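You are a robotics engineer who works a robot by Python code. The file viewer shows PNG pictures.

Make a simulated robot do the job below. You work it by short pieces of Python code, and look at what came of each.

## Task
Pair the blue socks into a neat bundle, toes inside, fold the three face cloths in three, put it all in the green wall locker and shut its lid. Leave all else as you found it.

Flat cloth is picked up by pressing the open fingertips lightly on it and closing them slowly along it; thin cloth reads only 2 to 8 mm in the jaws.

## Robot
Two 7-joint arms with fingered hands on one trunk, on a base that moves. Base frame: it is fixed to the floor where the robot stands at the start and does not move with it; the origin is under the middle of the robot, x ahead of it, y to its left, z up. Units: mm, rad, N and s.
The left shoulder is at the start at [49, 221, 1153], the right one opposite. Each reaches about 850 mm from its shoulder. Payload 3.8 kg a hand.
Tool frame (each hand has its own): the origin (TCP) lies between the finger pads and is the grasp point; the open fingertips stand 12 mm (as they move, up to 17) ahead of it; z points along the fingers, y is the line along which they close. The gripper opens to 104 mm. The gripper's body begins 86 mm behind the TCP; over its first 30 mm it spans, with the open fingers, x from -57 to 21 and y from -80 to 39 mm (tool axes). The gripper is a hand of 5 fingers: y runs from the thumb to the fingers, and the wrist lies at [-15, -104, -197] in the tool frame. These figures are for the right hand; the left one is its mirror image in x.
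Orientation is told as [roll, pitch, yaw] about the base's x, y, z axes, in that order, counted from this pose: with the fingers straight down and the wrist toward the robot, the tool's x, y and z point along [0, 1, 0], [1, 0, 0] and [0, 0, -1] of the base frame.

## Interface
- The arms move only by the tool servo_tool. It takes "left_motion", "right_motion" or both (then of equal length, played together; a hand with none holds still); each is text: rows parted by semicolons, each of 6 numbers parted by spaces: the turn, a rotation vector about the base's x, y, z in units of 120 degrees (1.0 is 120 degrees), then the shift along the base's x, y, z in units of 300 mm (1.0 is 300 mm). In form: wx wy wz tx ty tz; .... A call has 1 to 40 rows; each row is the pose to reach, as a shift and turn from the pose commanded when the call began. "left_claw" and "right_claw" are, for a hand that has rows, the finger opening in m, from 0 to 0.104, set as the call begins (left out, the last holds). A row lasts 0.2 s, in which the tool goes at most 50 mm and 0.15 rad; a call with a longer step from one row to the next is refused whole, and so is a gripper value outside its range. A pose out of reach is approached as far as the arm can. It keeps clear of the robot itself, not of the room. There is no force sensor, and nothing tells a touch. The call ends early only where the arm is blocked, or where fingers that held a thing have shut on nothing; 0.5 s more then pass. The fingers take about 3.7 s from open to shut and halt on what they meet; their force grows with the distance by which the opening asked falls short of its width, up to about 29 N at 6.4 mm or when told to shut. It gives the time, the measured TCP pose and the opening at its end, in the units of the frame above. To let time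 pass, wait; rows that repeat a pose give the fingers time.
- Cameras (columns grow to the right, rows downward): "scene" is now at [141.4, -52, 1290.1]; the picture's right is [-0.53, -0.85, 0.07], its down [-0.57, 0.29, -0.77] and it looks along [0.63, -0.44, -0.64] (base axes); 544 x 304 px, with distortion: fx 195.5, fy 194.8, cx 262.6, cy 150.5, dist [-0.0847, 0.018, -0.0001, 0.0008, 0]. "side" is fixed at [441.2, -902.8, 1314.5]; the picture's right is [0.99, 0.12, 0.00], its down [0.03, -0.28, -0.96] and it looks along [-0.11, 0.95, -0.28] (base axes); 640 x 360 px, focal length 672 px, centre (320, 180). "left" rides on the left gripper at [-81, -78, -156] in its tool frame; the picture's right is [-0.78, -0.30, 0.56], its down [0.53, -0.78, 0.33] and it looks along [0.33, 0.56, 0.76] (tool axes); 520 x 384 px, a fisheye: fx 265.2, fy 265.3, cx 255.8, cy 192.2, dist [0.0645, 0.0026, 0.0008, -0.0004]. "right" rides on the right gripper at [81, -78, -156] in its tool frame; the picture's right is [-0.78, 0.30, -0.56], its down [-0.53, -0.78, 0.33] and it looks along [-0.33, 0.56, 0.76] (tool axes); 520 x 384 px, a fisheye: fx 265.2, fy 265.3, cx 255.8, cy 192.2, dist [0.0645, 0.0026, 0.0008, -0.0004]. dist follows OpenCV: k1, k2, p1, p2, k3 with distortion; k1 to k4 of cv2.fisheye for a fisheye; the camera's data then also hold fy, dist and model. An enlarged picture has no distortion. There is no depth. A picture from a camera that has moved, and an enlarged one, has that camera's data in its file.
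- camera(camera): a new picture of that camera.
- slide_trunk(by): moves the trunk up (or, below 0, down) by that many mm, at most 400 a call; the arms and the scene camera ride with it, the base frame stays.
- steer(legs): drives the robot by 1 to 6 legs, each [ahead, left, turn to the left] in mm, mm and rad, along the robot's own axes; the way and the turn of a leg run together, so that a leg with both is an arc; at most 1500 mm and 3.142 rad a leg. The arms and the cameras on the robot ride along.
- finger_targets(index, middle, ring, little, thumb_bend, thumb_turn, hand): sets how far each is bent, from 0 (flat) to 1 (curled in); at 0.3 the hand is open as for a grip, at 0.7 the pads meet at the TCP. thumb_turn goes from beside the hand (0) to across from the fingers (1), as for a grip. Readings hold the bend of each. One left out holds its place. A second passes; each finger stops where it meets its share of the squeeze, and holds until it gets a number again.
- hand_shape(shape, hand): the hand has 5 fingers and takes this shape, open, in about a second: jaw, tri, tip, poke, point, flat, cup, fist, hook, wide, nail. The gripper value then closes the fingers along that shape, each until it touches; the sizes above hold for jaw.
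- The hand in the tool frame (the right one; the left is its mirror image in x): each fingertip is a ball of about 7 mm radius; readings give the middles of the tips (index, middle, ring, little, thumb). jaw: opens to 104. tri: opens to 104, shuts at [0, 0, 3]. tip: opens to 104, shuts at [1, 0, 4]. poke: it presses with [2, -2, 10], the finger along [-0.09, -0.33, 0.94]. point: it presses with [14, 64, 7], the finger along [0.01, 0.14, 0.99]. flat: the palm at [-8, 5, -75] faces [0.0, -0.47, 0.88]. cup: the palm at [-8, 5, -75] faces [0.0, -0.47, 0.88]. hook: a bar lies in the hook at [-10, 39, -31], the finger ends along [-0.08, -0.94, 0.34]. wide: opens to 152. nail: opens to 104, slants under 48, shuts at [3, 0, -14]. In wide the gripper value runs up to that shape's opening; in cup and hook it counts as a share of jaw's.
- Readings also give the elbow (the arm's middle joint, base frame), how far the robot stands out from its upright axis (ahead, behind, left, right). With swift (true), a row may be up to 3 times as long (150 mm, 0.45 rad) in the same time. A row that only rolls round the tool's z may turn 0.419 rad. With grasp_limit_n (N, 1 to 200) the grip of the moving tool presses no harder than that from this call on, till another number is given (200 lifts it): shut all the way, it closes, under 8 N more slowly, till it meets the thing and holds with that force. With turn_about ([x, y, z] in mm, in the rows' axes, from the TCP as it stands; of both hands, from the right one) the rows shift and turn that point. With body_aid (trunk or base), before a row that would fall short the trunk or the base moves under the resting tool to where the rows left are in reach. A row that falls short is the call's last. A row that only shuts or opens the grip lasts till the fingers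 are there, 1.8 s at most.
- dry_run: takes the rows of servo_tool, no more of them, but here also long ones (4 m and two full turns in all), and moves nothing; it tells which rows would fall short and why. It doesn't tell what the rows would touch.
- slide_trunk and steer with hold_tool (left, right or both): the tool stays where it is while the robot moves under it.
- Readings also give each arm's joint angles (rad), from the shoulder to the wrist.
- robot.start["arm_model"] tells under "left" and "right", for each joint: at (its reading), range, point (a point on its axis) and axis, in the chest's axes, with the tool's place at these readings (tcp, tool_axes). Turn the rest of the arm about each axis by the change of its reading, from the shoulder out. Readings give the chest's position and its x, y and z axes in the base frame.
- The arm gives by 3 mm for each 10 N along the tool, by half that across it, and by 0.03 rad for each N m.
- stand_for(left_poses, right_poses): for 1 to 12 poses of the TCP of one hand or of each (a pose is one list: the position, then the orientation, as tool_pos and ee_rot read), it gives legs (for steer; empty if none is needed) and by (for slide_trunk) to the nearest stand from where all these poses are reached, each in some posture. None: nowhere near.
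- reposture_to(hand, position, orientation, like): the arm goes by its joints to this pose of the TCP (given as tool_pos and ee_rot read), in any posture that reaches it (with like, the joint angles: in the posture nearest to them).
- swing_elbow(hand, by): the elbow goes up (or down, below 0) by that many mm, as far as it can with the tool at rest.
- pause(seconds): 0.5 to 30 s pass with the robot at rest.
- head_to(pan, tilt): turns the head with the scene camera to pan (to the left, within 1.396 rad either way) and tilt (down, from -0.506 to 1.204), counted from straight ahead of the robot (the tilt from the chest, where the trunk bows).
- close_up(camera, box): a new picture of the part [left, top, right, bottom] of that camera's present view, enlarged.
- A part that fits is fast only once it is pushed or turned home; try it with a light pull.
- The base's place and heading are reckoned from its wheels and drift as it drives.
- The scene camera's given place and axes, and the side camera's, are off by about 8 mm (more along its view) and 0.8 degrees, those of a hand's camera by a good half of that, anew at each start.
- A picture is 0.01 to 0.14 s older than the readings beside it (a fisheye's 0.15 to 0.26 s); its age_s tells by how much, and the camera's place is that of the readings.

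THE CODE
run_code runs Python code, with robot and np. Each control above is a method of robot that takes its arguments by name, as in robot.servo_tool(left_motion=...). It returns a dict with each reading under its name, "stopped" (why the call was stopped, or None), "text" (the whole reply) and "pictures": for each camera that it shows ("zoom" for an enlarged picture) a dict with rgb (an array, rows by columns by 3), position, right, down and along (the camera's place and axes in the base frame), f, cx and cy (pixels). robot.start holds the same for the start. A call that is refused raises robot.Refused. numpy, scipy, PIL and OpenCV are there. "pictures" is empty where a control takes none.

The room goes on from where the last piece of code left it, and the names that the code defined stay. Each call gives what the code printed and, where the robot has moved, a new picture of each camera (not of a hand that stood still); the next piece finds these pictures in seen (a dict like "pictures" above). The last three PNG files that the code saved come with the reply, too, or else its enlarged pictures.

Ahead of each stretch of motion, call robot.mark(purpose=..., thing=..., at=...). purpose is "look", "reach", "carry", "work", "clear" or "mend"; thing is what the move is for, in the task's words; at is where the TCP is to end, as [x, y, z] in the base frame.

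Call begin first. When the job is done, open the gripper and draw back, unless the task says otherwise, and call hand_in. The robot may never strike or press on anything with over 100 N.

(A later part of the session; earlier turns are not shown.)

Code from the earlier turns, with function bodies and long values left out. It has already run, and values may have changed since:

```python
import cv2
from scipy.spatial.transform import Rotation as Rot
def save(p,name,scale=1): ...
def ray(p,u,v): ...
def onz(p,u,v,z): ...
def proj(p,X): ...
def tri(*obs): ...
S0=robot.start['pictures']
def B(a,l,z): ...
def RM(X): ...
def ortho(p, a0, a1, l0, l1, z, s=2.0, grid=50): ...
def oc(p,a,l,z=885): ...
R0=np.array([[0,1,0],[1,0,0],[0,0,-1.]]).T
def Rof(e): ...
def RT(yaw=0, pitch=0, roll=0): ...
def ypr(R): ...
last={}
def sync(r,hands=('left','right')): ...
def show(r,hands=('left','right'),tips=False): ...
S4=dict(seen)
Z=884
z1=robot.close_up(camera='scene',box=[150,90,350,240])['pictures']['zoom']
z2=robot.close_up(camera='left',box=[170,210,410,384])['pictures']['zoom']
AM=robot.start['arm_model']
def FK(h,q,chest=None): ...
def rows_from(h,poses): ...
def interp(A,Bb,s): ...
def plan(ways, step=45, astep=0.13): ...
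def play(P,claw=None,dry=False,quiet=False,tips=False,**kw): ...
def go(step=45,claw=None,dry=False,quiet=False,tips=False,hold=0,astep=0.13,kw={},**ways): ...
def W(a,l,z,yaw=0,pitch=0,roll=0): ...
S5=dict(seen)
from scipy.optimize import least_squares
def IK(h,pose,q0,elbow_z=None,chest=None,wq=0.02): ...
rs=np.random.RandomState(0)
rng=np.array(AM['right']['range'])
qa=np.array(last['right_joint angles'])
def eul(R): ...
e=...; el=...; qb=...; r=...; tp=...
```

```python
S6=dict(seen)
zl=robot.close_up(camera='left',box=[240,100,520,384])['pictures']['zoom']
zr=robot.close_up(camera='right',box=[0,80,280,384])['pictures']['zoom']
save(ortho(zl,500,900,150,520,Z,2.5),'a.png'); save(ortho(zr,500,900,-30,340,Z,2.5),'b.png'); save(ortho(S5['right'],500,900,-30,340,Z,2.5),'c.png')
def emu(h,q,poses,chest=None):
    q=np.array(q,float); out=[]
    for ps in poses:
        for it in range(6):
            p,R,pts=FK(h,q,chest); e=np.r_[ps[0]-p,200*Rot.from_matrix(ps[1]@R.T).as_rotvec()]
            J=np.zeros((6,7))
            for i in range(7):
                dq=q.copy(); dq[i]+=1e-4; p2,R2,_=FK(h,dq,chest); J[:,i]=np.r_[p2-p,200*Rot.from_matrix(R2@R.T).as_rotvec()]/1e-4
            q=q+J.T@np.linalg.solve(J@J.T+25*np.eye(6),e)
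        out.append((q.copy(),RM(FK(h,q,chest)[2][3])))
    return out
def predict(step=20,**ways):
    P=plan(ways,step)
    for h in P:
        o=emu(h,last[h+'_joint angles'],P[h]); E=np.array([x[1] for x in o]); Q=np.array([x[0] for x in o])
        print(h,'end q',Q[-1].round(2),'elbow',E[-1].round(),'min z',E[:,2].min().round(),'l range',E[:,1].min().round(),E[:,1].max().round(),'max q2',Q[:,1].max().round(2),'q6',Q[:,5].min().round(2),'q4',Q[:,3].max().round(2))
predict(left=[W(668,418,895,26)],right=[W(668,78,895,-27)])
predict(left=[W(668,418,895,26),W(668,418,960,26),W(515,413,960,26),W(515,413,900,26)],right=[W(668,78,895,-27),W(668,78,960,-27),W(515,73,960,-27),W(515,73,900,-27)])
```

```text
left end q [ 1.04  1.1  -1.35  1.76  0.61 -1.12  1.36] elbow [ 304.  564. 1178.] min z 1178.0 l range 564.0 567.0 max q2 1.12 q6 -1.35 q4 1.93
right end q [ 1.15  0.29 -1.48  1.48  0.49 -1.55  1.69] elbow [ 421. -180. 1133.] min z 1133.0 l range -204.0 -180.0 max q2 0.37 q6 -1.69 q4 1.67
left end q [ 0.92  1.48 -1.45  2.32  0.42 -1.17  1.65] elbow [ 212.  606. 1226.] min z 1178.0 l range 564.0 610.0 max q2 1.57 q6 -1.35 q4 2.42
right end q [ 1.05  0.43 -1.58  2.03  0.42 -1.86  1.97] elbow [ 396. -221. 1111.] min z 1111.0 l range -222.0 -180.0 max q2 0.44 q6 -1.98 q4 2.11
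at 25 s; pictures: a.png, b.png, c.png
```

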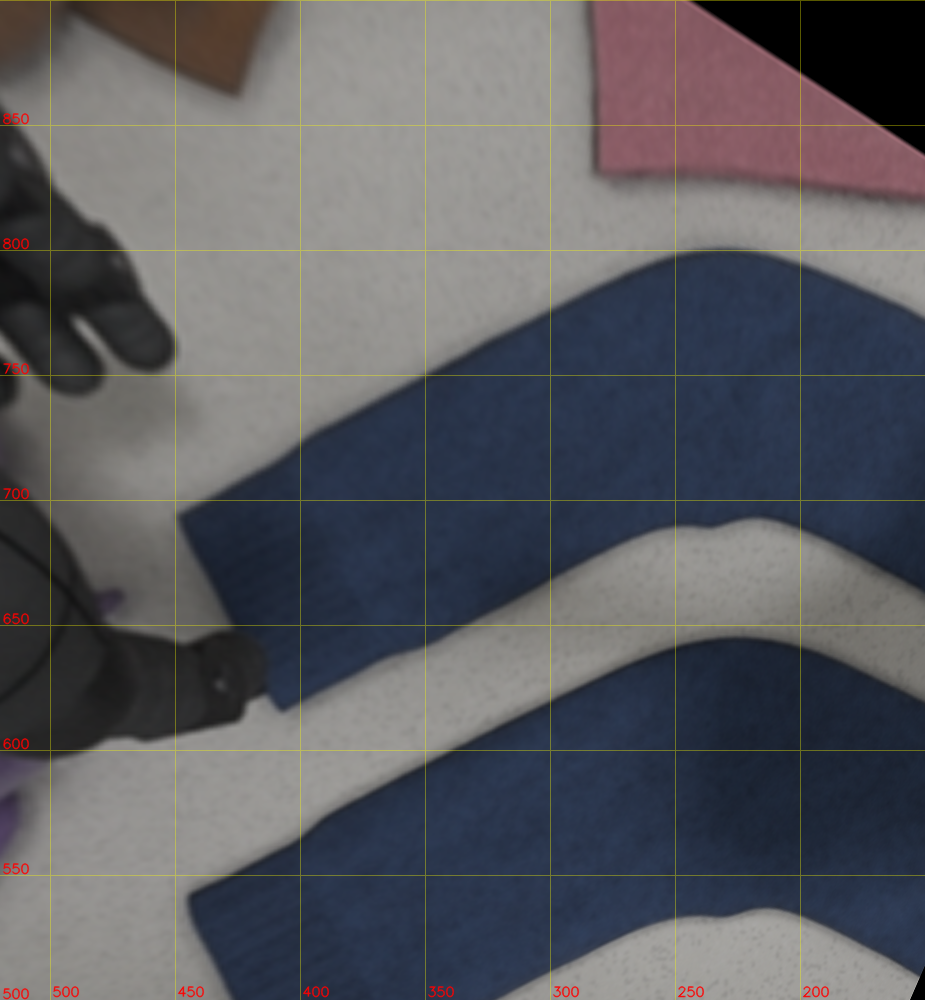

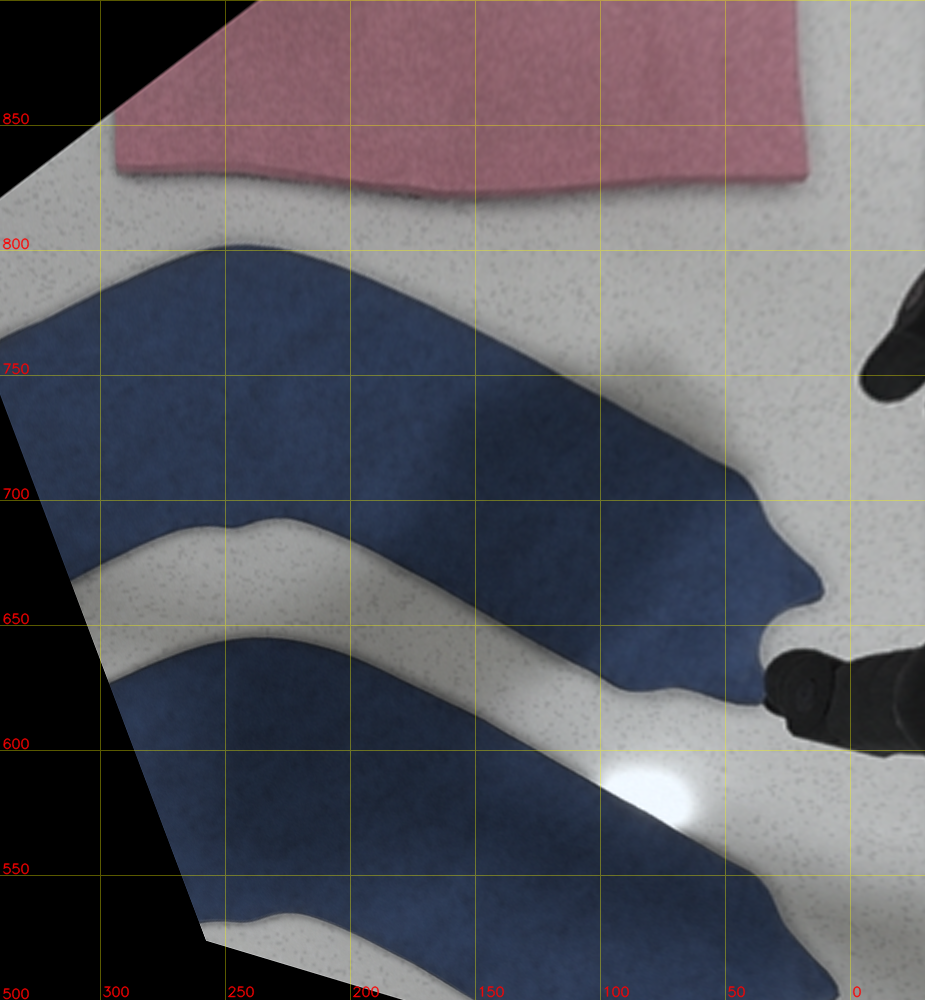

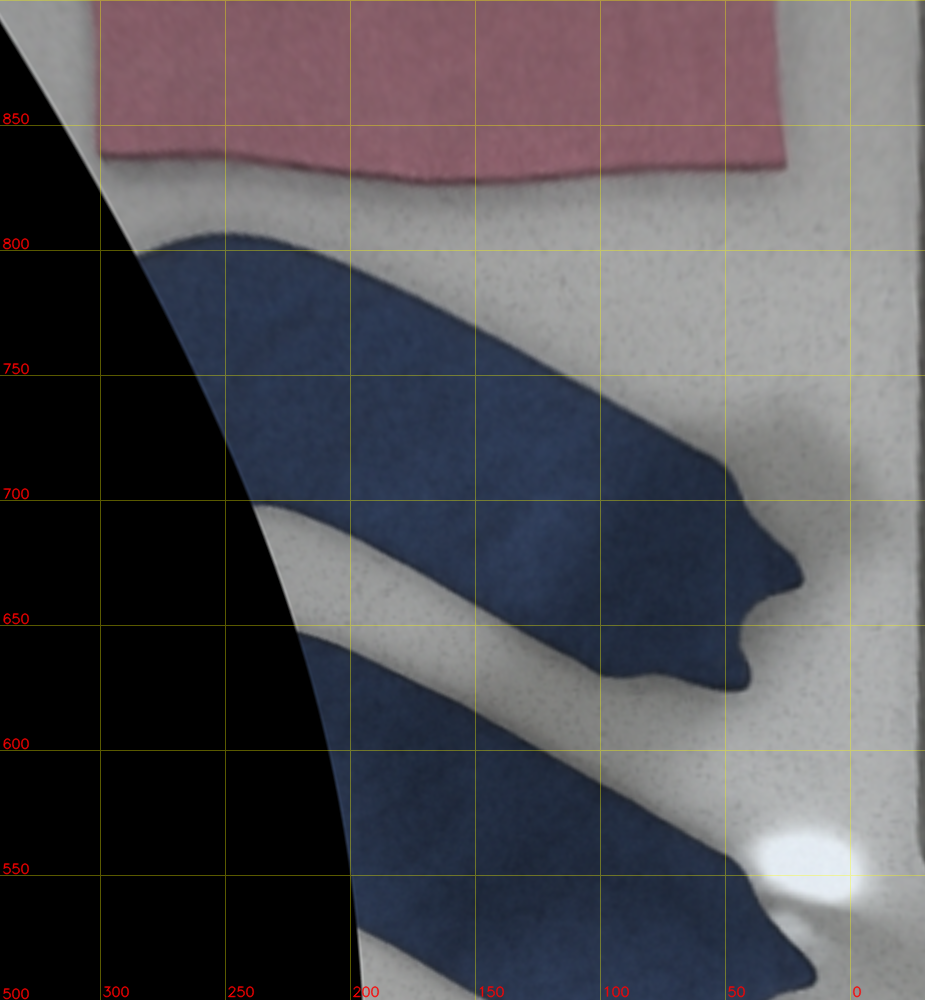

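```python
def px(p,a,l,z=884): return proj(p,B(a,l,z))[0]
views={
 'sc':('scene',z1,dict(pl=(837,309),pr=(831,39),c2f=(701,475),c2n=(626,432),c1f=(550,469),c1n=(473,427),t2a=(668,32),t2b=(626,53),t1a=(512,26),t1b=(471,49),n2=(695,264),n1=(541,258))),
 'l4':('left',z2,dict(pr=(824,34),c2f=(695,460),c2n=(621,421),c1f=(547,457),c1n=(472,419),t2a=(665,27),t2b=(624,48),t1a=(512,23),t1b=(471,46),n1=(541,251))),
 'l6':('left',zl,dict(pl=(830,282),c2f=(694,449),c2n=(615,407),c1f=(541,445),n2=(689,236),n1=(533,232))),
 'r6':('right',zr,dict(pl=(831,293),pr=(828,17),t2a=(663,11),n2=(689,246),n1=(531,243))),
 'r5':('right',S5['right'],dict(pl=(837,301),pr=(833,25),t2a=(668,19),t2b=(625,41),t1a=(509,14))),
}
OBS=[(vn,cam,p,n,px(p,*al)) for vn,(cam,p,d) in views.items() for n,al in d.items()]
names=sorted({o[3] for o in OBS}); cams=['scene','left','right']
def camframe(p,cam):
    return np.array([p['right'],p['down'],p['along']]).T
# mount frame of an enlarged picture is that of the full picture; keep it
full={'sc':S4['scene'],'l4':S4['left'],'l6':S6['left'] if 'left' in S6 else S5['left'],'r6':S6['right'],'r5':S5['right']}
def corr(p,pf,x,extra=np.zeros(3)):
    C=camframe(pf,None); Rr=Rot.from_rotvec(C@x[:3]).as_matrix()
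    q=dict(p); q['position']=np.array(p['position'])+C@x[3:6]+extra
    for k in('right','down','along'): q[k]=Rr@np.array(p[k])
    return q
vn_=list(views)
def unpack(x):
    return x[0],x[1:19].reshape(3,6),x[19:19+3*len(vn_)].reshape(-1,3),x[19+3*len(vn_):].reshape(-1,2)
def fun(x):
    z,M,E,P=unpack(x); res=[]
    for vn,cam,p,n,uv in OBS:
        q=corr(p,full[vn],M[cams.index(cam)],E[vn_.index(vn)])
        X=RM(onz(q,*uv,z+(3 if n[0]=='p' else 0))); res+=list((X[:2]-P[names.index(n)])/1.2)
    res+=list(M[0,:3]/0.009)+list(M[0,3:]/6)+list(M[1:,:3].ravel()/0.005)+list(M[1:,3:].ravel()/3)+list(E.ravel()/2)
    return np.array(res)
x0=np.r_[890,np.zeros(18+3*len(vn_)),np.tile([650,250],len(names))]
sol=least_squares(fun,x0); z,M,E,P=unpack(sol.x)
cov=np.linalg.inv(sol.jac.T@sol.jac)
print('z',z,np.sqrt(cov[0,0]),'cost',sol.cost); print(M.round(4)); print(E.round(1)); print({n:P[i].round(1).tolist() for i,n in enumerate(names)})
def tips_world(h,r=None):
    r=r or last
    return np.array(r[h+'_tool_pos'])+np.array(r[h+'_fingertips'])@Rof(r[h+'_ee_rot']).T
ims=[]
for h in('left','right'):
    p=robot.close_up(camera=h,box=[190,140,350,330])['pictures']['zoom']; im=p['rgb'].copy()
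    im=np.clip(im.astype(float)*1.8,0,255).astype(np.uint8)
    for X in tips_world(h):
        u,v=proj(p,X)[0]; rr=7*p['f']/((X-p['position'])@p['along']); cv2.circle(im,(int(round(u)),int(round(v))),int(rr),(255,0,0),1)
    ims.append(im)
save(np.hstack(ims),'a.png',1.5)
```

```text
z 906.3226318093552 3.3668121569535105 cost 11.75114633577086
[[-3.70000e-03  1.34000e-02 -6.60000e-03  7.00270e+00 -4.92480e+00
   1.03471e+01]
 [ 1.00000e-03 -3.00000e-04 -2.90000e-03 -1.18790e+00  1.13650e+00
  -6.36000e-01]
 [ 2.00000e-04  1.70000e-03 -9.00000e-04  6.57100e-01  9.57300e-01
  -2.47500e-01]]
[[-0.6 -1.3 -0.4]
 [-0.6  1.2 -0.1]
 [ 1.5 -0.4  0.4]
 [ 0.6 -1.3  0.9]
 [-0.8  1.8 -0.8]]
{'c1f': [545.8, 434.1], 'c1n': [473.7, 396.5], 'c2f': [687.5, 438.3], 'c2n': [616.1, 399.5], 'n1': [538.8, 237.1], 'n2': [683.7, 241.0], 'pl': [813.2, 282.8], 'pr': [810.5, 29.5], 't1a': [512.0, 18.3], 't1b': [472.9, 40.2], 't2a': [659.6, 22.8], 't2b': [619.7, 43.1]}
at 25 s; pictures: a.png
```

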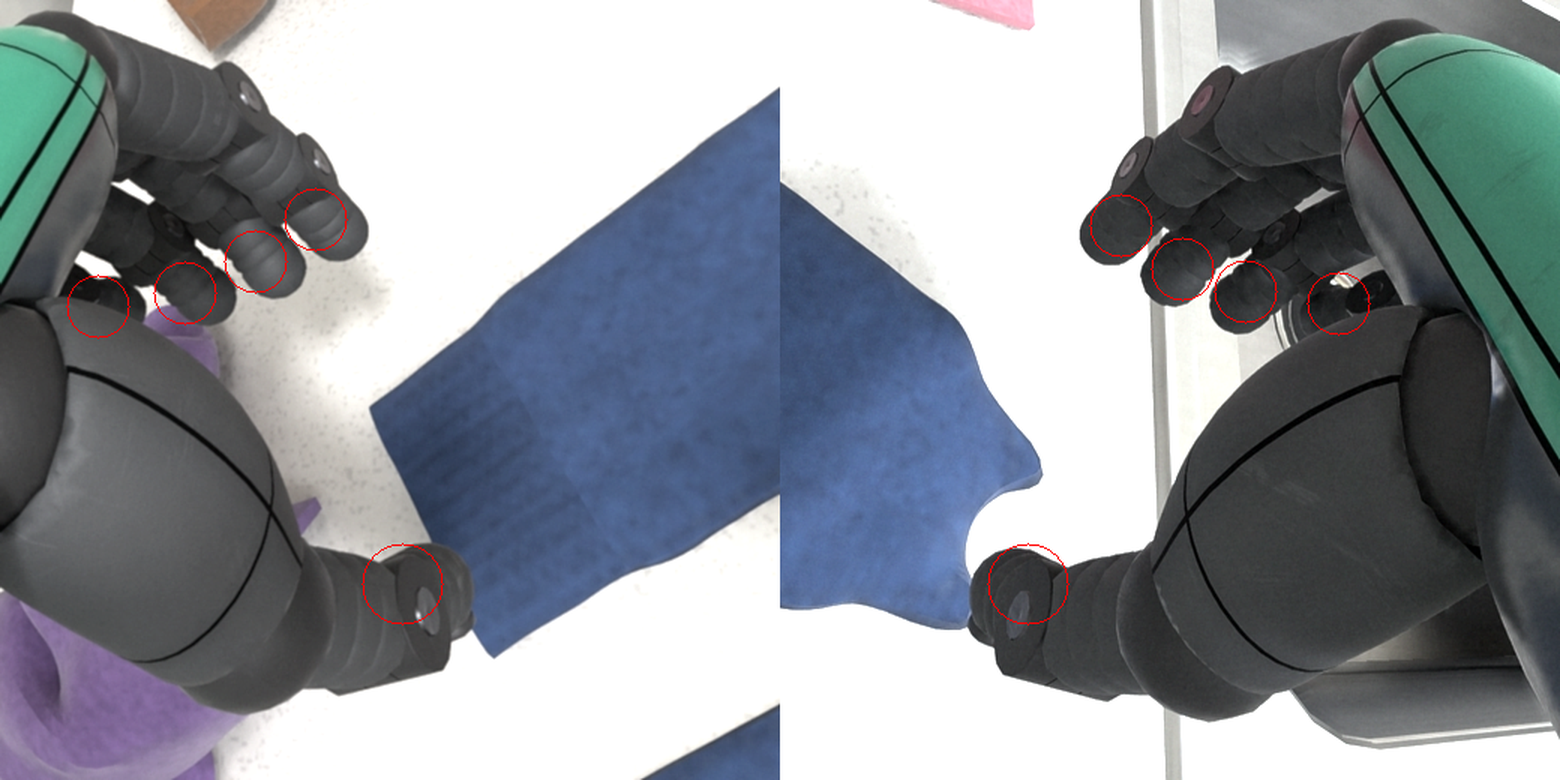

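```python
MC={c:M[i].copy() for i,c in enumerate(cams)}
def shot(cam,box=None):
    f=robot.camera(camera=cam)['pictures'][cam]
    p=f if box is None else robot.close_up(camera=cam,box=box)['pictures']['zoom']
    q=corr(p,f,MC[cam]) if cam in MC else p
    q['raw']=p; q['full']=f
    return q
def reach_ok(P):
    d=robot.dry_run(**{h+'_motion':rows_from(h,P[h]) for h in P})
    ok=d['text'].startswith('every row is in reach')
    if not ok: print('DRY:',d['text'].split('\nleft fingertips')[0].split('\nright fingertips')[0])
    return ok
def go(step=45,claw=None,dry=False,quiet=False,tips=False,hold=0,astep=0.13,kw={},**ways):
    P=plan(ways,step,astep)
    for h in P: P[h]+=[P[h][-1]]*hold
    if dry: return play(P,dry=True)
    if not reach_ok(P): raise RuntimeError('not in reach; nothing moved')
    return play(P,claw,False,quiet,tips,**kw)
Z=904
robot.mark(purpose='reach',thing='far blue sock, cuff and toe',at=B(663,397,918).tolist())
r=go(left=[W(663,397,960,27),W(663,397,934,27)],right=[W(661,73,960,-27),W(661,73,934,-27)],step=[35,15],tips=True)
zl=shot('left',[170,120,400,350]); zr=shot('right',[120,120,350,350])
save(np.hstack([ortho(zl,590,740,320,470,Z,4,25),ortho(zr,590,740,0,150,Z,4,25)]),'a.png')
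```

```text
t 26.1 stopped None
  left [663.  397.4 934.1] ypr [27.2 -0.4  0.1] err [0.  0.4 0.1] w 59.2 elbow [ 308.  565. 1185.] q [ 1.08  1.09 -1.31  1.86  0.64 -1.26  1.38]
    tips [[-7.0, 37.0, 3.8], [10.0, 36.9, 4.1], [27.2, 38.0, 0.0], [42.1, 39.6, -11.6], [0.8, -38.0, 3.0]] [0.47, 0.47, 0.47, 0.47, 0.48, 1.0]
  right [660.4  72.5 933.8] ypr [-27.    0.1  -0.1] err [-0.6 -0.5 -0.2] w 59.6 elbow [ 425. -193. 1147.] q [ 1.2   0.33 -1.45  1.58  0.54 -1.64  1.68]
    tips [[6.1, 36.8, 4.1], [-11.4, 36.7, 4.1], [-26.4, 38.4, 0.3], [-42.0, 40.9, -12.4], [-0.4, -37.3, 3.6]] [0.47, 0.47, 0.47, 0.47, 0.47, 1.0]
at 26 s; pictures: scene, right, left, side, a.png
```

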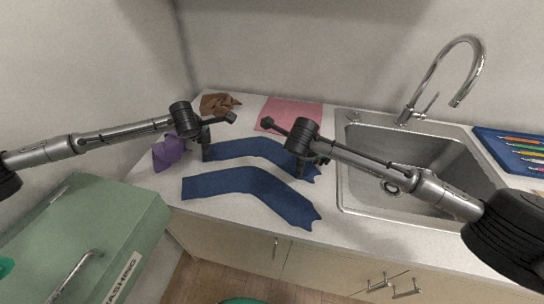

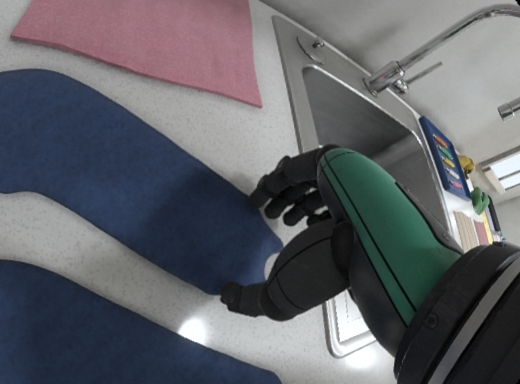

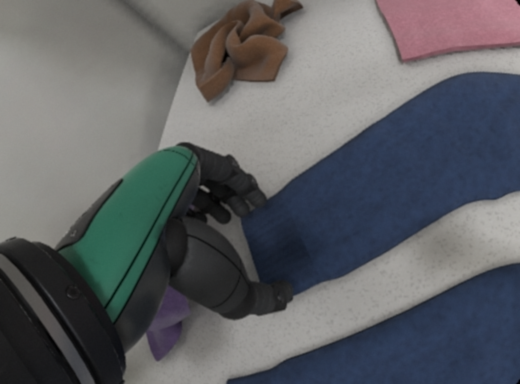

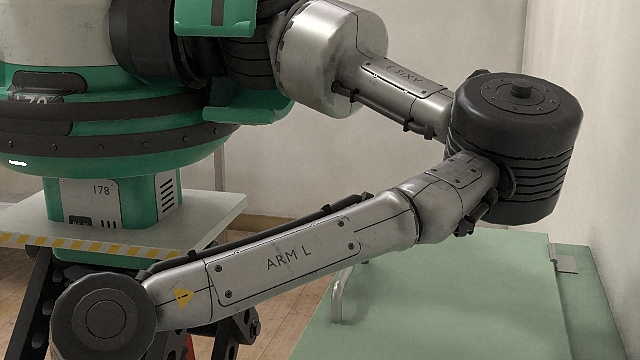

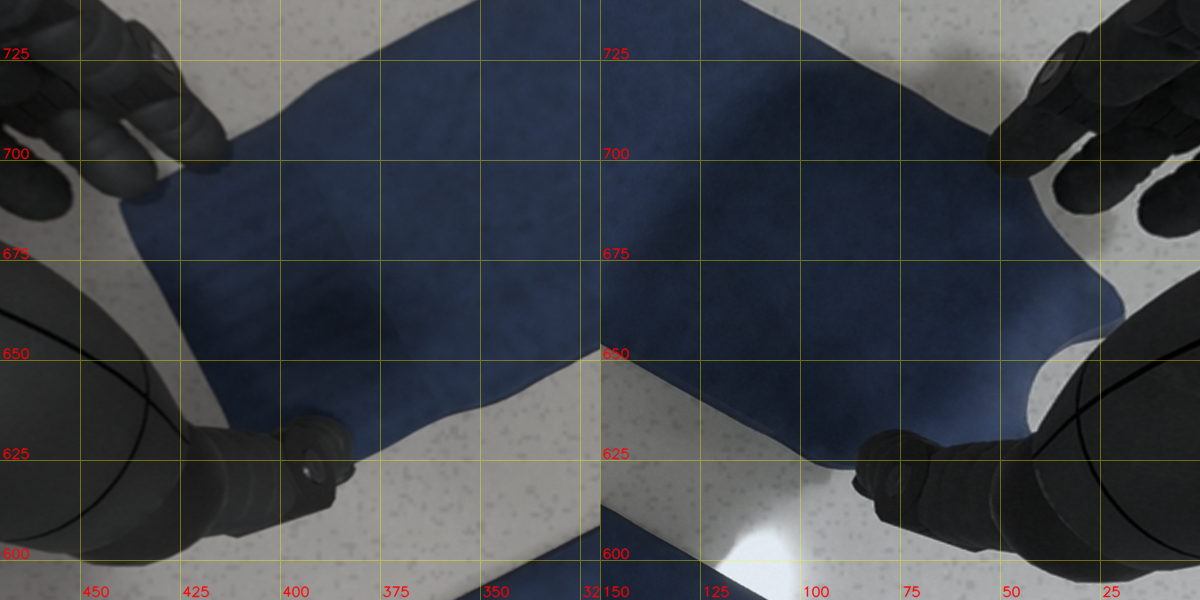

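```python
r=go(left=[W(664,395,920,27)],right=[W(665,81,920,-27)],step=7,tips=True)
for zz in (916,913):
    r=go(left=[W(664,395,zz,27)],right=[W(665,81,zz,-27)],step=4,tips=True)
    if max(r[h+'_tool_pos'][2]-zz for h in('left','right'))>1.5: break
```

```text
t 27.2 stopped None
  left [664.  395.1 921.6] ypr [27.2 -0.5  0.1] err [0.  0.1 1.6] w 59.6 elbow [ 309.  561. 1179.] q [ 1.06  1.08 -1.32  1.84  0.61 -1.24  1.4 ]
    tips [[-7.0, 37.0, 3.8], [10.0, 36.9, 4.1], [27.2, 38.0, 0.0], [42.1, 39.6, -11.6], [0.8, -38.0, 3.0]] [0.47, 0.47, 0.47, 0.47, 0.48, 1.0]
  right [664.5  79.6 920.5] ypr [-27.    0.1  -0.1] err [-0.5 -1.4  0.5] w 59.6 elbow [ 424. -183. 1142.] q [ 1.18  0.3  -1.46  1.53  0.52 -1.61  1.68]
    tips [[6.1, 36.8, 4.1], [-11.4, 36.7, 4.1], [-26.4, 38.4, 0.3], [-42.0, 40.9, -12.4], [-0.4, -37.3, 3.6]] [0.47, 0.47, 0.47, 0.47, 0.47, 1.0]
t 28.1 stopped None
  left [664.  395.1 921.2] ypr [27.2 -0.6 -0.1] err [0.  0.1 5.2] w 59.6 elbow [ 309.  561. 1179.] q [ 1.06  1.08 -1.32  1.83  0.61 -1.24  1.4 ]
    tips [[-5.3, 38.6, 3.4], [10.0, 36.9, 4.1], [27.2, 38.0, 0.0], [42.1, 39.6, -11.6], [0.8, -38.0, 3.0]] [0.46, 0.47, 0.47, 0.47, 0.48, 1.0]
  right [664.4  80.1 919.3] ypr [-27.1  -0.4   0.2] err [-0.6 -0.9  3.3] w 59.9 elbow [ 424. -182. 1141.] q [ 1.18  0.29 -1.46  1.52  0.51 -1.61  1.69]
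    tips [[6.1, 36.8, 4.1], [-11.4, 36.7, 4.1], [-26.4, 38.4, 0.3], [-42.0, 40.9, -12.4], [-0.4, -37.3, 3.6]] [0.47, 0.47, 0.47, 0.47, 0.47, 1.0]
at 28 s; pictures: scene, right, left, side
```

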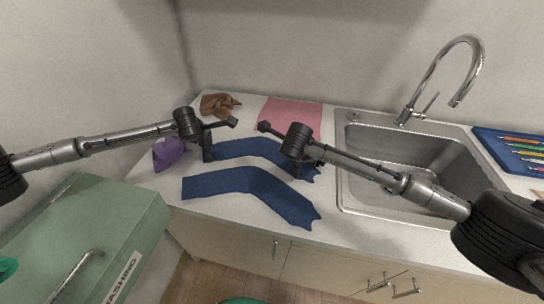

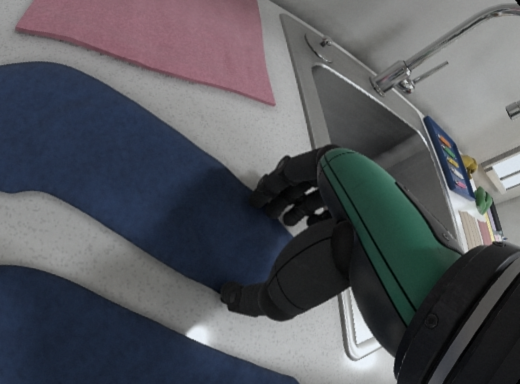

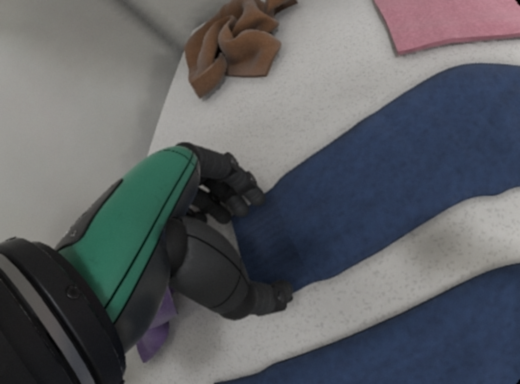

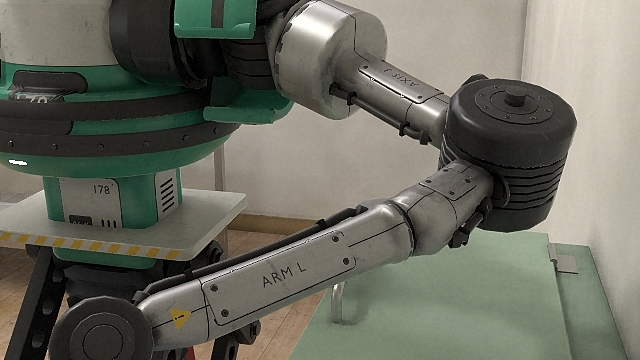

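```python
robot.mark(purpose='reach',thing='far blue sock, pinch at cuff and toe',at=B(664,395,920).tolist())
r=go(left=[W(664,395,919,27)],right=[W(665,81,917.5,-27)],claw=28,hold=4,tips=True)
a=[shot('left',[190,140,370,340]),shot('right',[150,140,330,340])]
r=go(left=[W(664,395,919,27)],right=[W(665,81,917.5,-27)],claw=0,hold=5,tips=True)
b=[shot('left',[190,140,370,340]),shot('right',[150,140,330,340])]
def br(p,g=1.6): return np.clip(255*(p['rgb']/255.)**(1/g),0,255).astype(np.uint8)
save(np.vstack([np.hstack([br(x) for x in a]),np.hstack([br(x) for x in b])]),'a.png')
```

```text
t 29.6 stopped None
  left [663.7 395.1 920.7] ypr [27.3 -0.2 -0.1] err [-0.3  0.1  1.7] w 17.0 elbow [ 309.  561. 1179.] q [ 1.06  1.08 -1.31  1.83  0.61 -1.24  1.4 ]
    tips [[-6.4, 12.2, 3.1], [11.2, 14.3, 3.1], [26.8, 13.3, 0.7], [43.3, 15.3, -11.4], [-0.8, -5.6, 0.0]] [0.68, 0.66, 0.66, 0.65, 0.65, 1.0]
  right [664.4  80.1 918.1] ypr [-27.1  -0.3   0.1] err [-0.6 -0.9  0.6] w 19.2 elbow [ 424. -182. 1140.] q [ 1.18  0.3  -1.46  1.53  0.51 -1.61  1.69]
    tips [[6.2, 12.0, 2.4], [-11.3, 13.6, 2.0], [-26.8, 14.4, 0.1], [-42.5, 16.2, -11.6], [1.6, -4.4, -1.8]] [0.68, 0.66, 0.65, 0.65, 0.65, 1.0]
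t 31.9 stopped None
  left [663.6 395.2 921.6] ypr [27.3 -0.3 -0.1] err [-0.4  0.2  2.6] w 3.0 elbow [ 309.  562. 1179.] q [ 1.06  1.08 -1.31  1.83  0.61 -1.24  1.4 ]
    tips [[-6.8, 9.4, 4.1], [9.8, 7.9, 2.8], [27.2, 3.2, 0.4], [44.2, 4.5, -11.8], [-1.5, -6.0, 1.0]] [0.69, 0.7, 0.71, 0.71, 0.68, 1.0]
  right [664.3  79.9 920.3] ypr [-27.1  -0.4   0.1] err [-0.7 -1.1  2.8] w 3.3 elbow [ 424. -182. 1141.] q [ 1.18  0.3  -1.46  1.53  0.51 -1.61  1.69]
    tips [[8.0, 9.5, 4.3], [-10.9, 9.1, 3.3], [-26.7, 2.9, 0.7], [-42.8, 4.7, -12.4], [-1.1, 1.2, -1.8]] [0.67, 0.67, 0.71, 0.71, 0.7, 1.0]
at 32 s; pictures: scene, right, left, side, a.png
```

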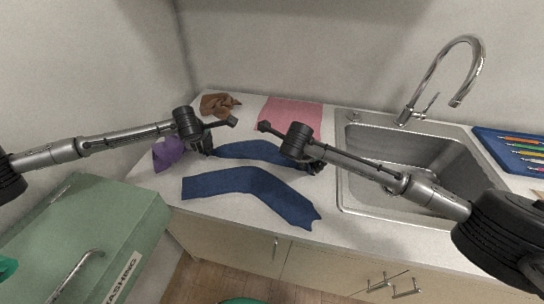

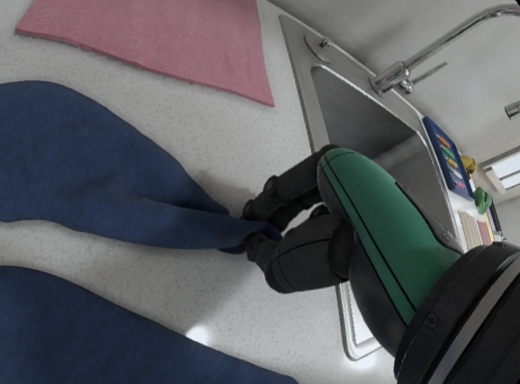

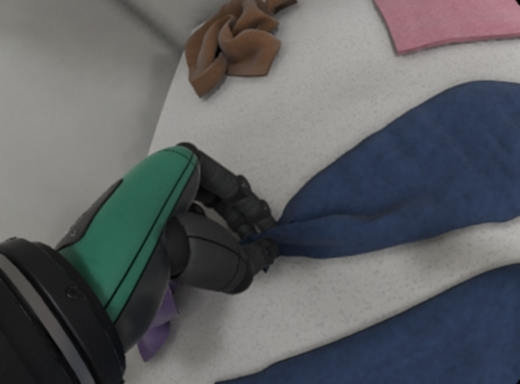

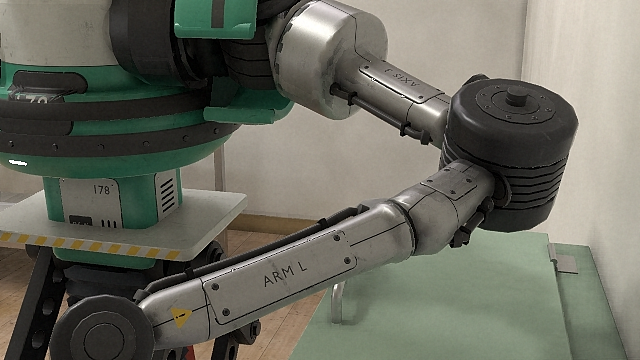

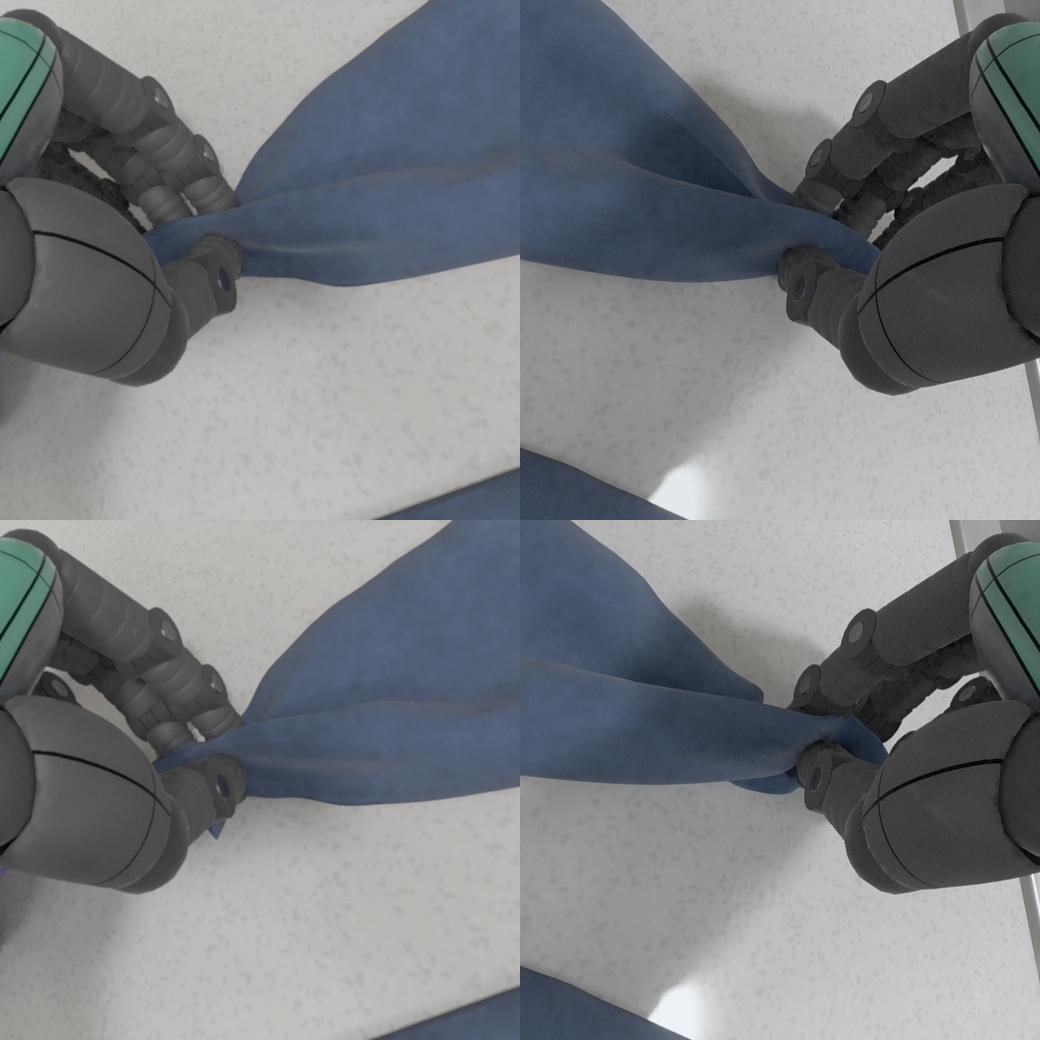

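```python
def cf(p,cam): return corr(p,p,MC[cam])
sc0,ri0,le0=cf(S0['scene'],'scene'),cf(S0['right'],'right'),cf(S0['left'],'left')
LK={}
for n,o in dict(fl=((sc0,413/2.5,494/2.5),(le0,333,348)),fr=((sc0,879/2.5,365/2.5),(ri0,457/2,478/2)),bl=((sc0,396/2.5,316/2.5),(le0,287,180)),boxbl=((sc0,396/2.5,303/2.5),(le0,282,159)),boxbr=((sc0,738/2.5,257/2.5),(ri0,583/2,237/2)),
  hlt=((sc0,606/2.5,391/2.5),(ri0,117/2,103/2),(le0,457,275)),hrt=((sc0,752/2.5,356/2.5),(ri0,290/2,252/2)),bot=((sc0,849/2.5,438/2.5),(ri0,388/2,503/2)),sock=((sc0,881/2.5,426/2.5),(ri0,429/2,543/2))).items():
    X,e=tri(*o); LK[n]=RM(X); print(n,RM(X).round(),e)
s=shot('scene')
for z in(995,1010): print(z,RM(onz(s,159,194,z)).round(),RM(onz(s,76,171,z)).round())
wl=[W(660,395,950,27),W(630,394,975,27),W(545,392,975,27),W(521.5,391,950,27)]
wr=[W(661,81,948,-27),W(630,80,973,-27),W(542,78,973,-27),W(518,77,948,-27)]
predict(left=wl,right=wr); go(left=wl,right=wr,step=20,dry=True)
```

```text
fl [ -2. 400. 996.] [2.1, 2.1]
fr [443. 401. 997.] [1.4, 1.4]
bl [ -1. 634. 999.] [3.0, 3.0]
boxbl [ -2. 681. 988.] [2.5, 2.5]
boxbr [438. 671. 990.] [0.3, 0.3]
hlt [ 150.  430. 1026.] [1.3, 3.6, 3.9]
hrt [ 288.  425. 1030.] [0.3, 0.3]
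bot [440. 396. 894.] [0.8, 0.8]
sock [479. 387. 907.] [1.3, 1.3]
995 [433. 405. 995.] [435. 673. 995.]
1010 [ 426.  394. 1010.] [ 428.  651. 1010.]
left end q [ 0.98  1.46 -1.34  2.39  0.56 -1.32  1.6 ] elbow [ 220.  605. 1227.] min z 1184.0 l range 563.0 605.0 max q2 1.46 q6 -1.36 q4 2.39
right end q [ 1.11  0.42 -1.5   2.08  0.51 -1.95  1.94] elbow [ 405. -217. 1127.] min z 1127.0 l range -217.0 -183.0 max q2 0.42 q6 -1.95 q4 2.08
11 rows: every row is in reach
at 32 s; pictures: scene, side
```

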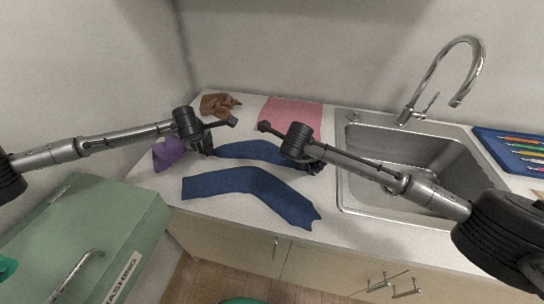

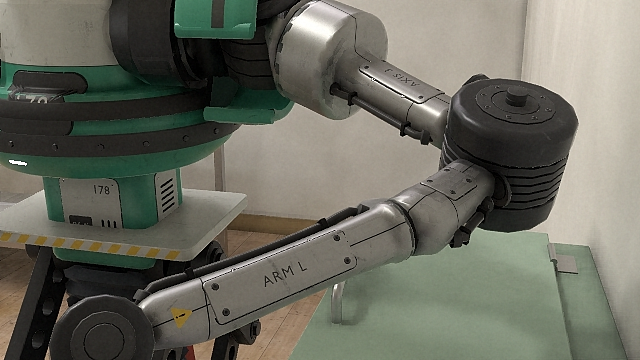

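```python
print(last['stands out'])
robot.mark(purpose='carry',thing='far blue sock onto the near one',at=B(521,391,925).tolist())
r=go(left=[W(660,395,950,27)],right=[W(661,81,948,-27)],step=12)
r=robot.steer(legs=[[-55,-70,0]],hold_tool='both'); show(r); sync(r); print(r['stands out'],r['robot x, y, heading'])
```

```text
[570.0, 360.0, 540.0, 340.0]
t 33.5 stopped None
  left [659.8 395.8 950. ] ypr [27.3 -0.1 -0.1] err [-0.2  0.8  0. ] w 0.0 elbow [ 306.  566. 1189.] q [ 1.09  1.11 -1.28  1.89  0.66 -1.29  1.37]
  right [661.3  80.6 948.6] ypr [-27.1  -0.2   0.1] err [ 0.3 -0.4  0.6] w 1.5 elbow [ 428. -186. 1154.] q [ 1.23  0.31 -1.44  1.58  0.56 -1.66  1.68]
t 36.3 stopped None
  left [660.  393.8 950.4] ypr [27.1 -0.1 -0.1] err [-0.  -1.2  0.4] w 0.0 elbow [ 261.  492. 1192.] q [ 1.14  1.08 -1.27  1.59  0.77 -1.13  1.15]
  right [660.7  79.5 947.9] ypr [-27.2  -0.1   0. ] err [-0.3 -1.5 -0.1] w 1.5 elbow [ 381. -162. 1164.] q [ 1.27 -0.01 -1.42  1.1   0.55 -1.54  1.57]
[620.0, 370.0, 530.0, 330.0] [22.3, -90.4, -1.71]
at 36 s; pictures: scene, right, left, side
```

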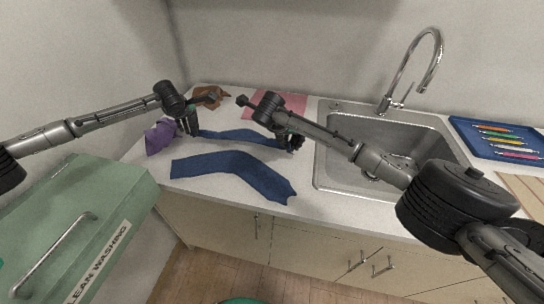

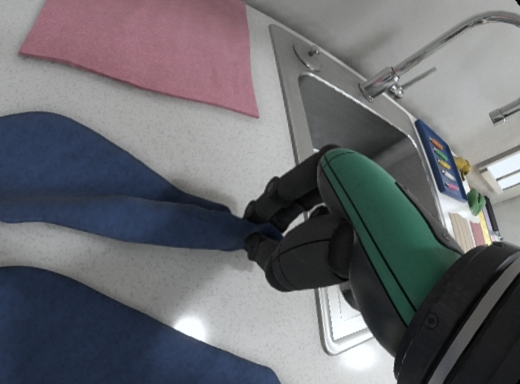

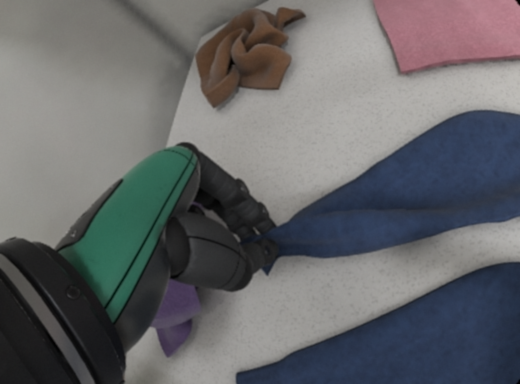

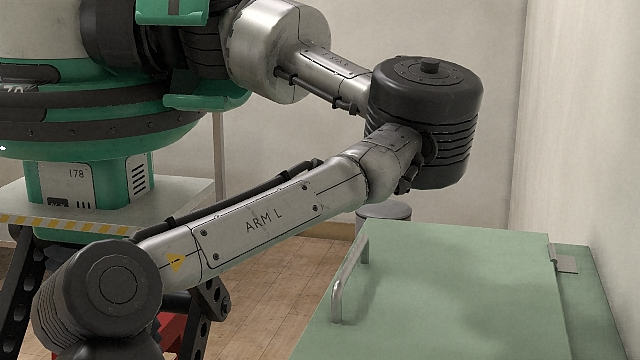

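```python
def top(cam,a0,a1,l0,l1,z=904,s=2.0,grid=50,pad=6):
    f=robot.camera(camera=cam)['pictures'][cam]
    g=np.array([B(a,l,z) for a in np.linspace(a0,a1,7) for l in np.linspace(l0,l1,7)]); uv=proj(f,g)
    h,w=f['rgb'].shape[:2]
    box=[int(max(0,uv[:,0].min()-pad)),int(max(0,uv[:,1].min()-pad)),int(min(w,uv[:,0].max()+pad)),int(min(h,uv[:,1].max()+pad))]
    if cam!='scene' and max(box[2]-box[0],box[3]-box[1])>300: p=corr(f,f,MC[cam])
    else: p=corr(robot.close_up(camera=cam,box=box)['pictures']['zoom'],f,MC[cam])
    top.p=p
    return ortho(p,a0,a1,l0,l1,z,s,grid)
save(top('scene',430,850,-20,500),'a.png'); save(top('left',430,850,-20,500),'b.png'); save(top('right',430,850,-20,500),'c.png')
```

```text
at 36 s; pictures: a.png, b.png, c.png
```

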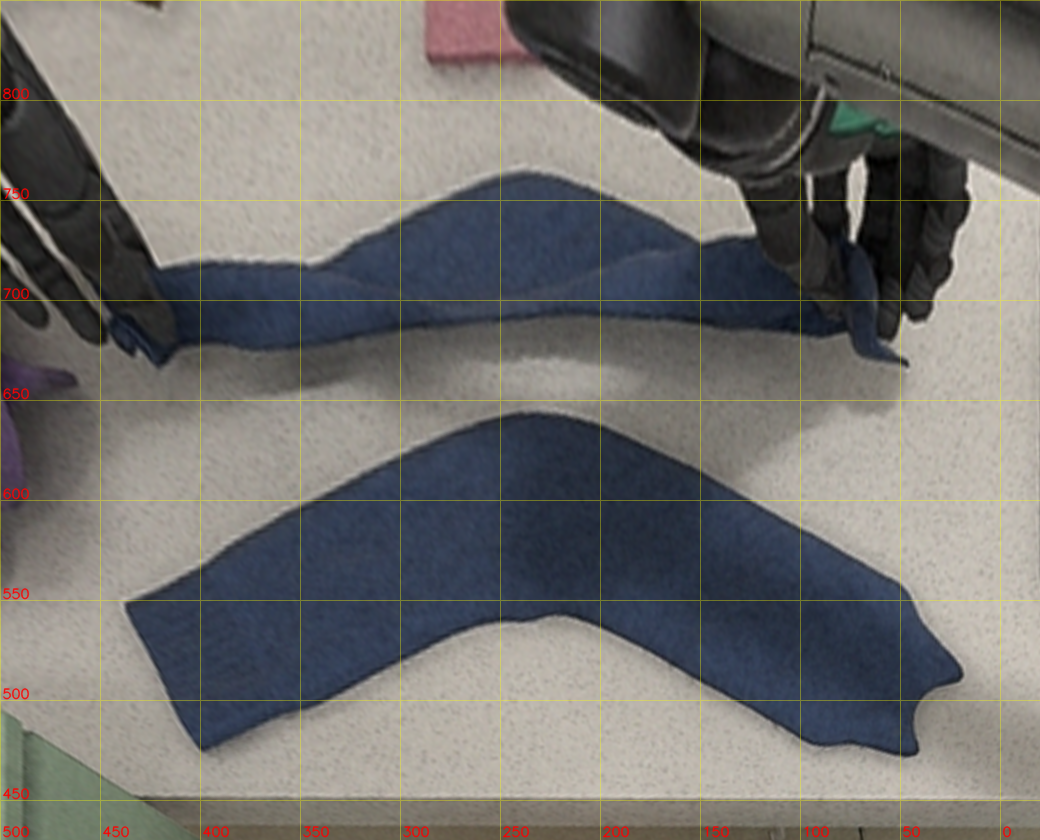

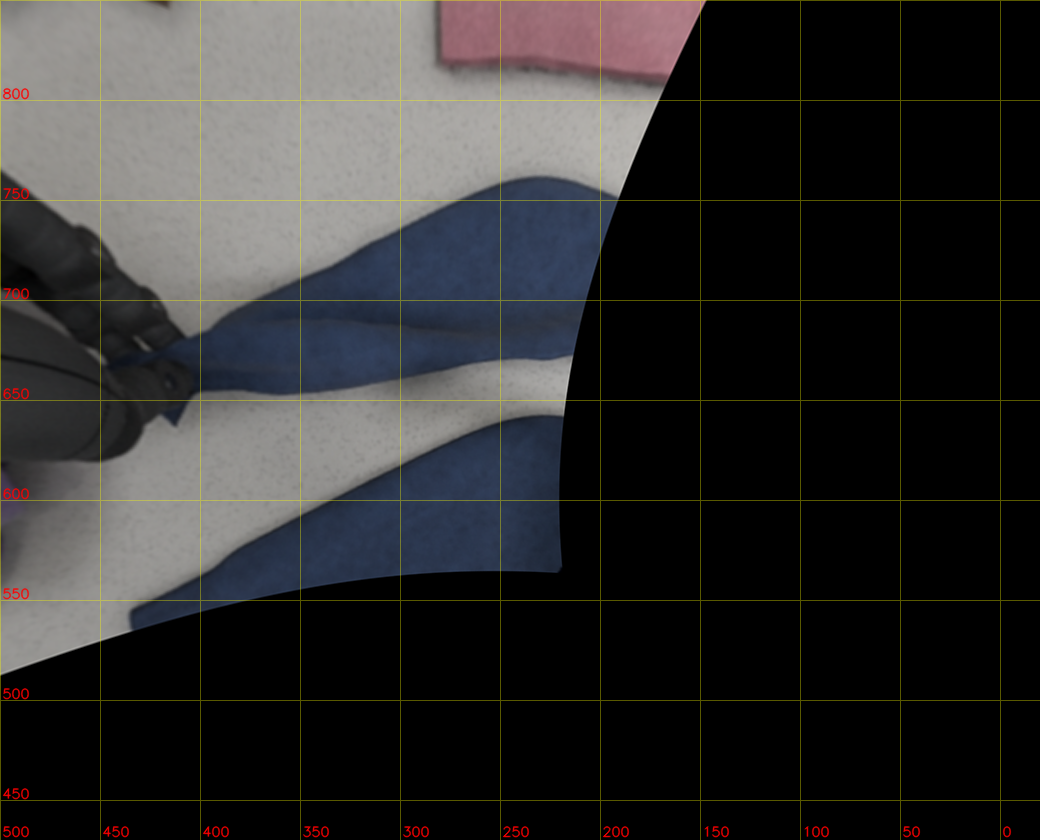

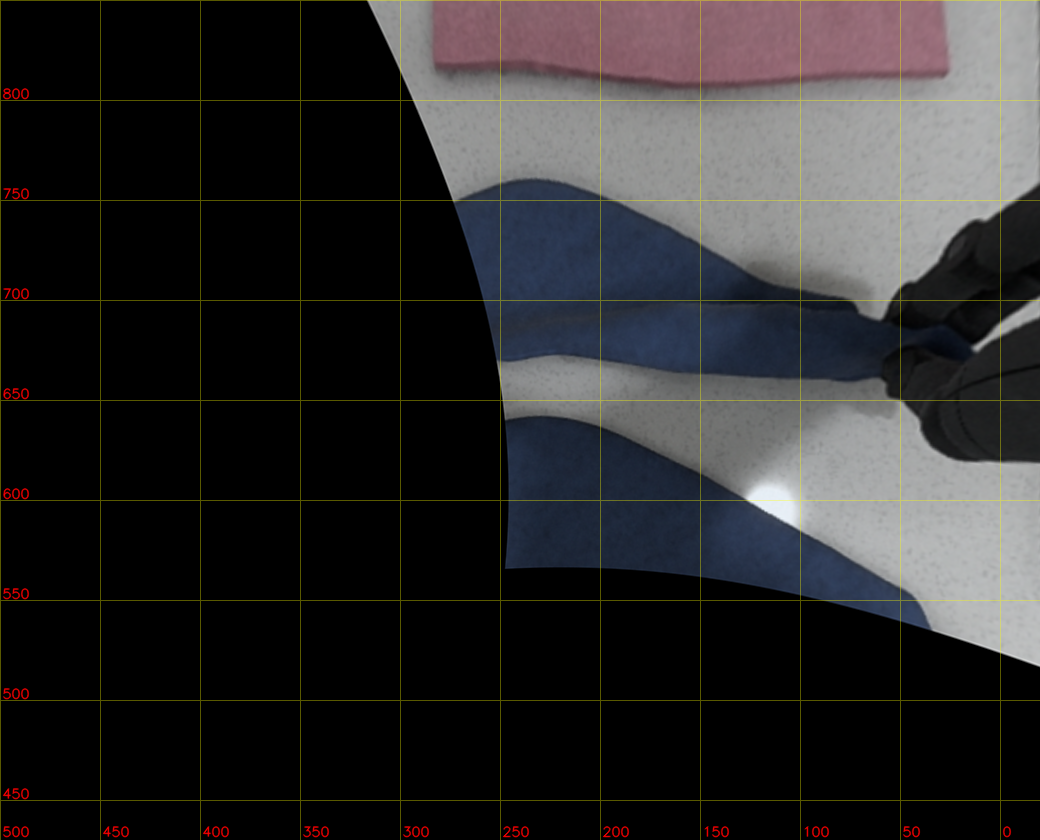

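```python
wl=[W(630,394,962,27),W(560,393,962,27),W(535,392,945,27),W(526,392,934,27)]
wr=[W(630,80,960,-27),W(557,78,960,-27),W(531,77.5,943,-27),W(522,77,932,-27)]
predict(left=wl,right=wr)
r=go(left=wl,right=wr,step=[16,18,12,7])
save(top('scene',430,750,-20,500),'a.png'); save(top('left',430,750,200,500,s=3),'b.png'); save(top('right',430,750,-20,280,s=3),'c.png')
```

```text
left end q [ 1.    1.46 -1.33  2.11  0.65 -1.1   1.41] elbow [ 166.  535. 1229.] min z 1197.0 l range 499.0 535.0 max q2 1.46 q6 -1.16 q4 2.11
right end q [ 1.15  0.16 -1.5   1.68  0.49 -1.83  1.86] elbow [ 367. -214. 1128.] min z 1128.0 l range -214.0 -172.0 max q2 0.16 q6 -1.84 q4 1.68
t 39.6 stopped None
  left [525.6 392.5 933.6] ypr [27.1  0.1  0. ] err [-0.4  0.5 -0.4] w 0.0 elbow [ 165.  536. 1228.] q [ 0.97  1.46 -1.3   2.11  0.65 -1.11  1.41]
  right [522.3  77.  932.1] ypr [-27.2  -0.2   0. ] err [0.3 0.  0.1] w 1.5 elbow [ 365. -213. 1125.] q [ 1.13  0.16 -1.48  1.68  0.48 -1.84  1.85]
at 40 s; pictures: scene, right, left, side, a.png, b.png, c.png
```

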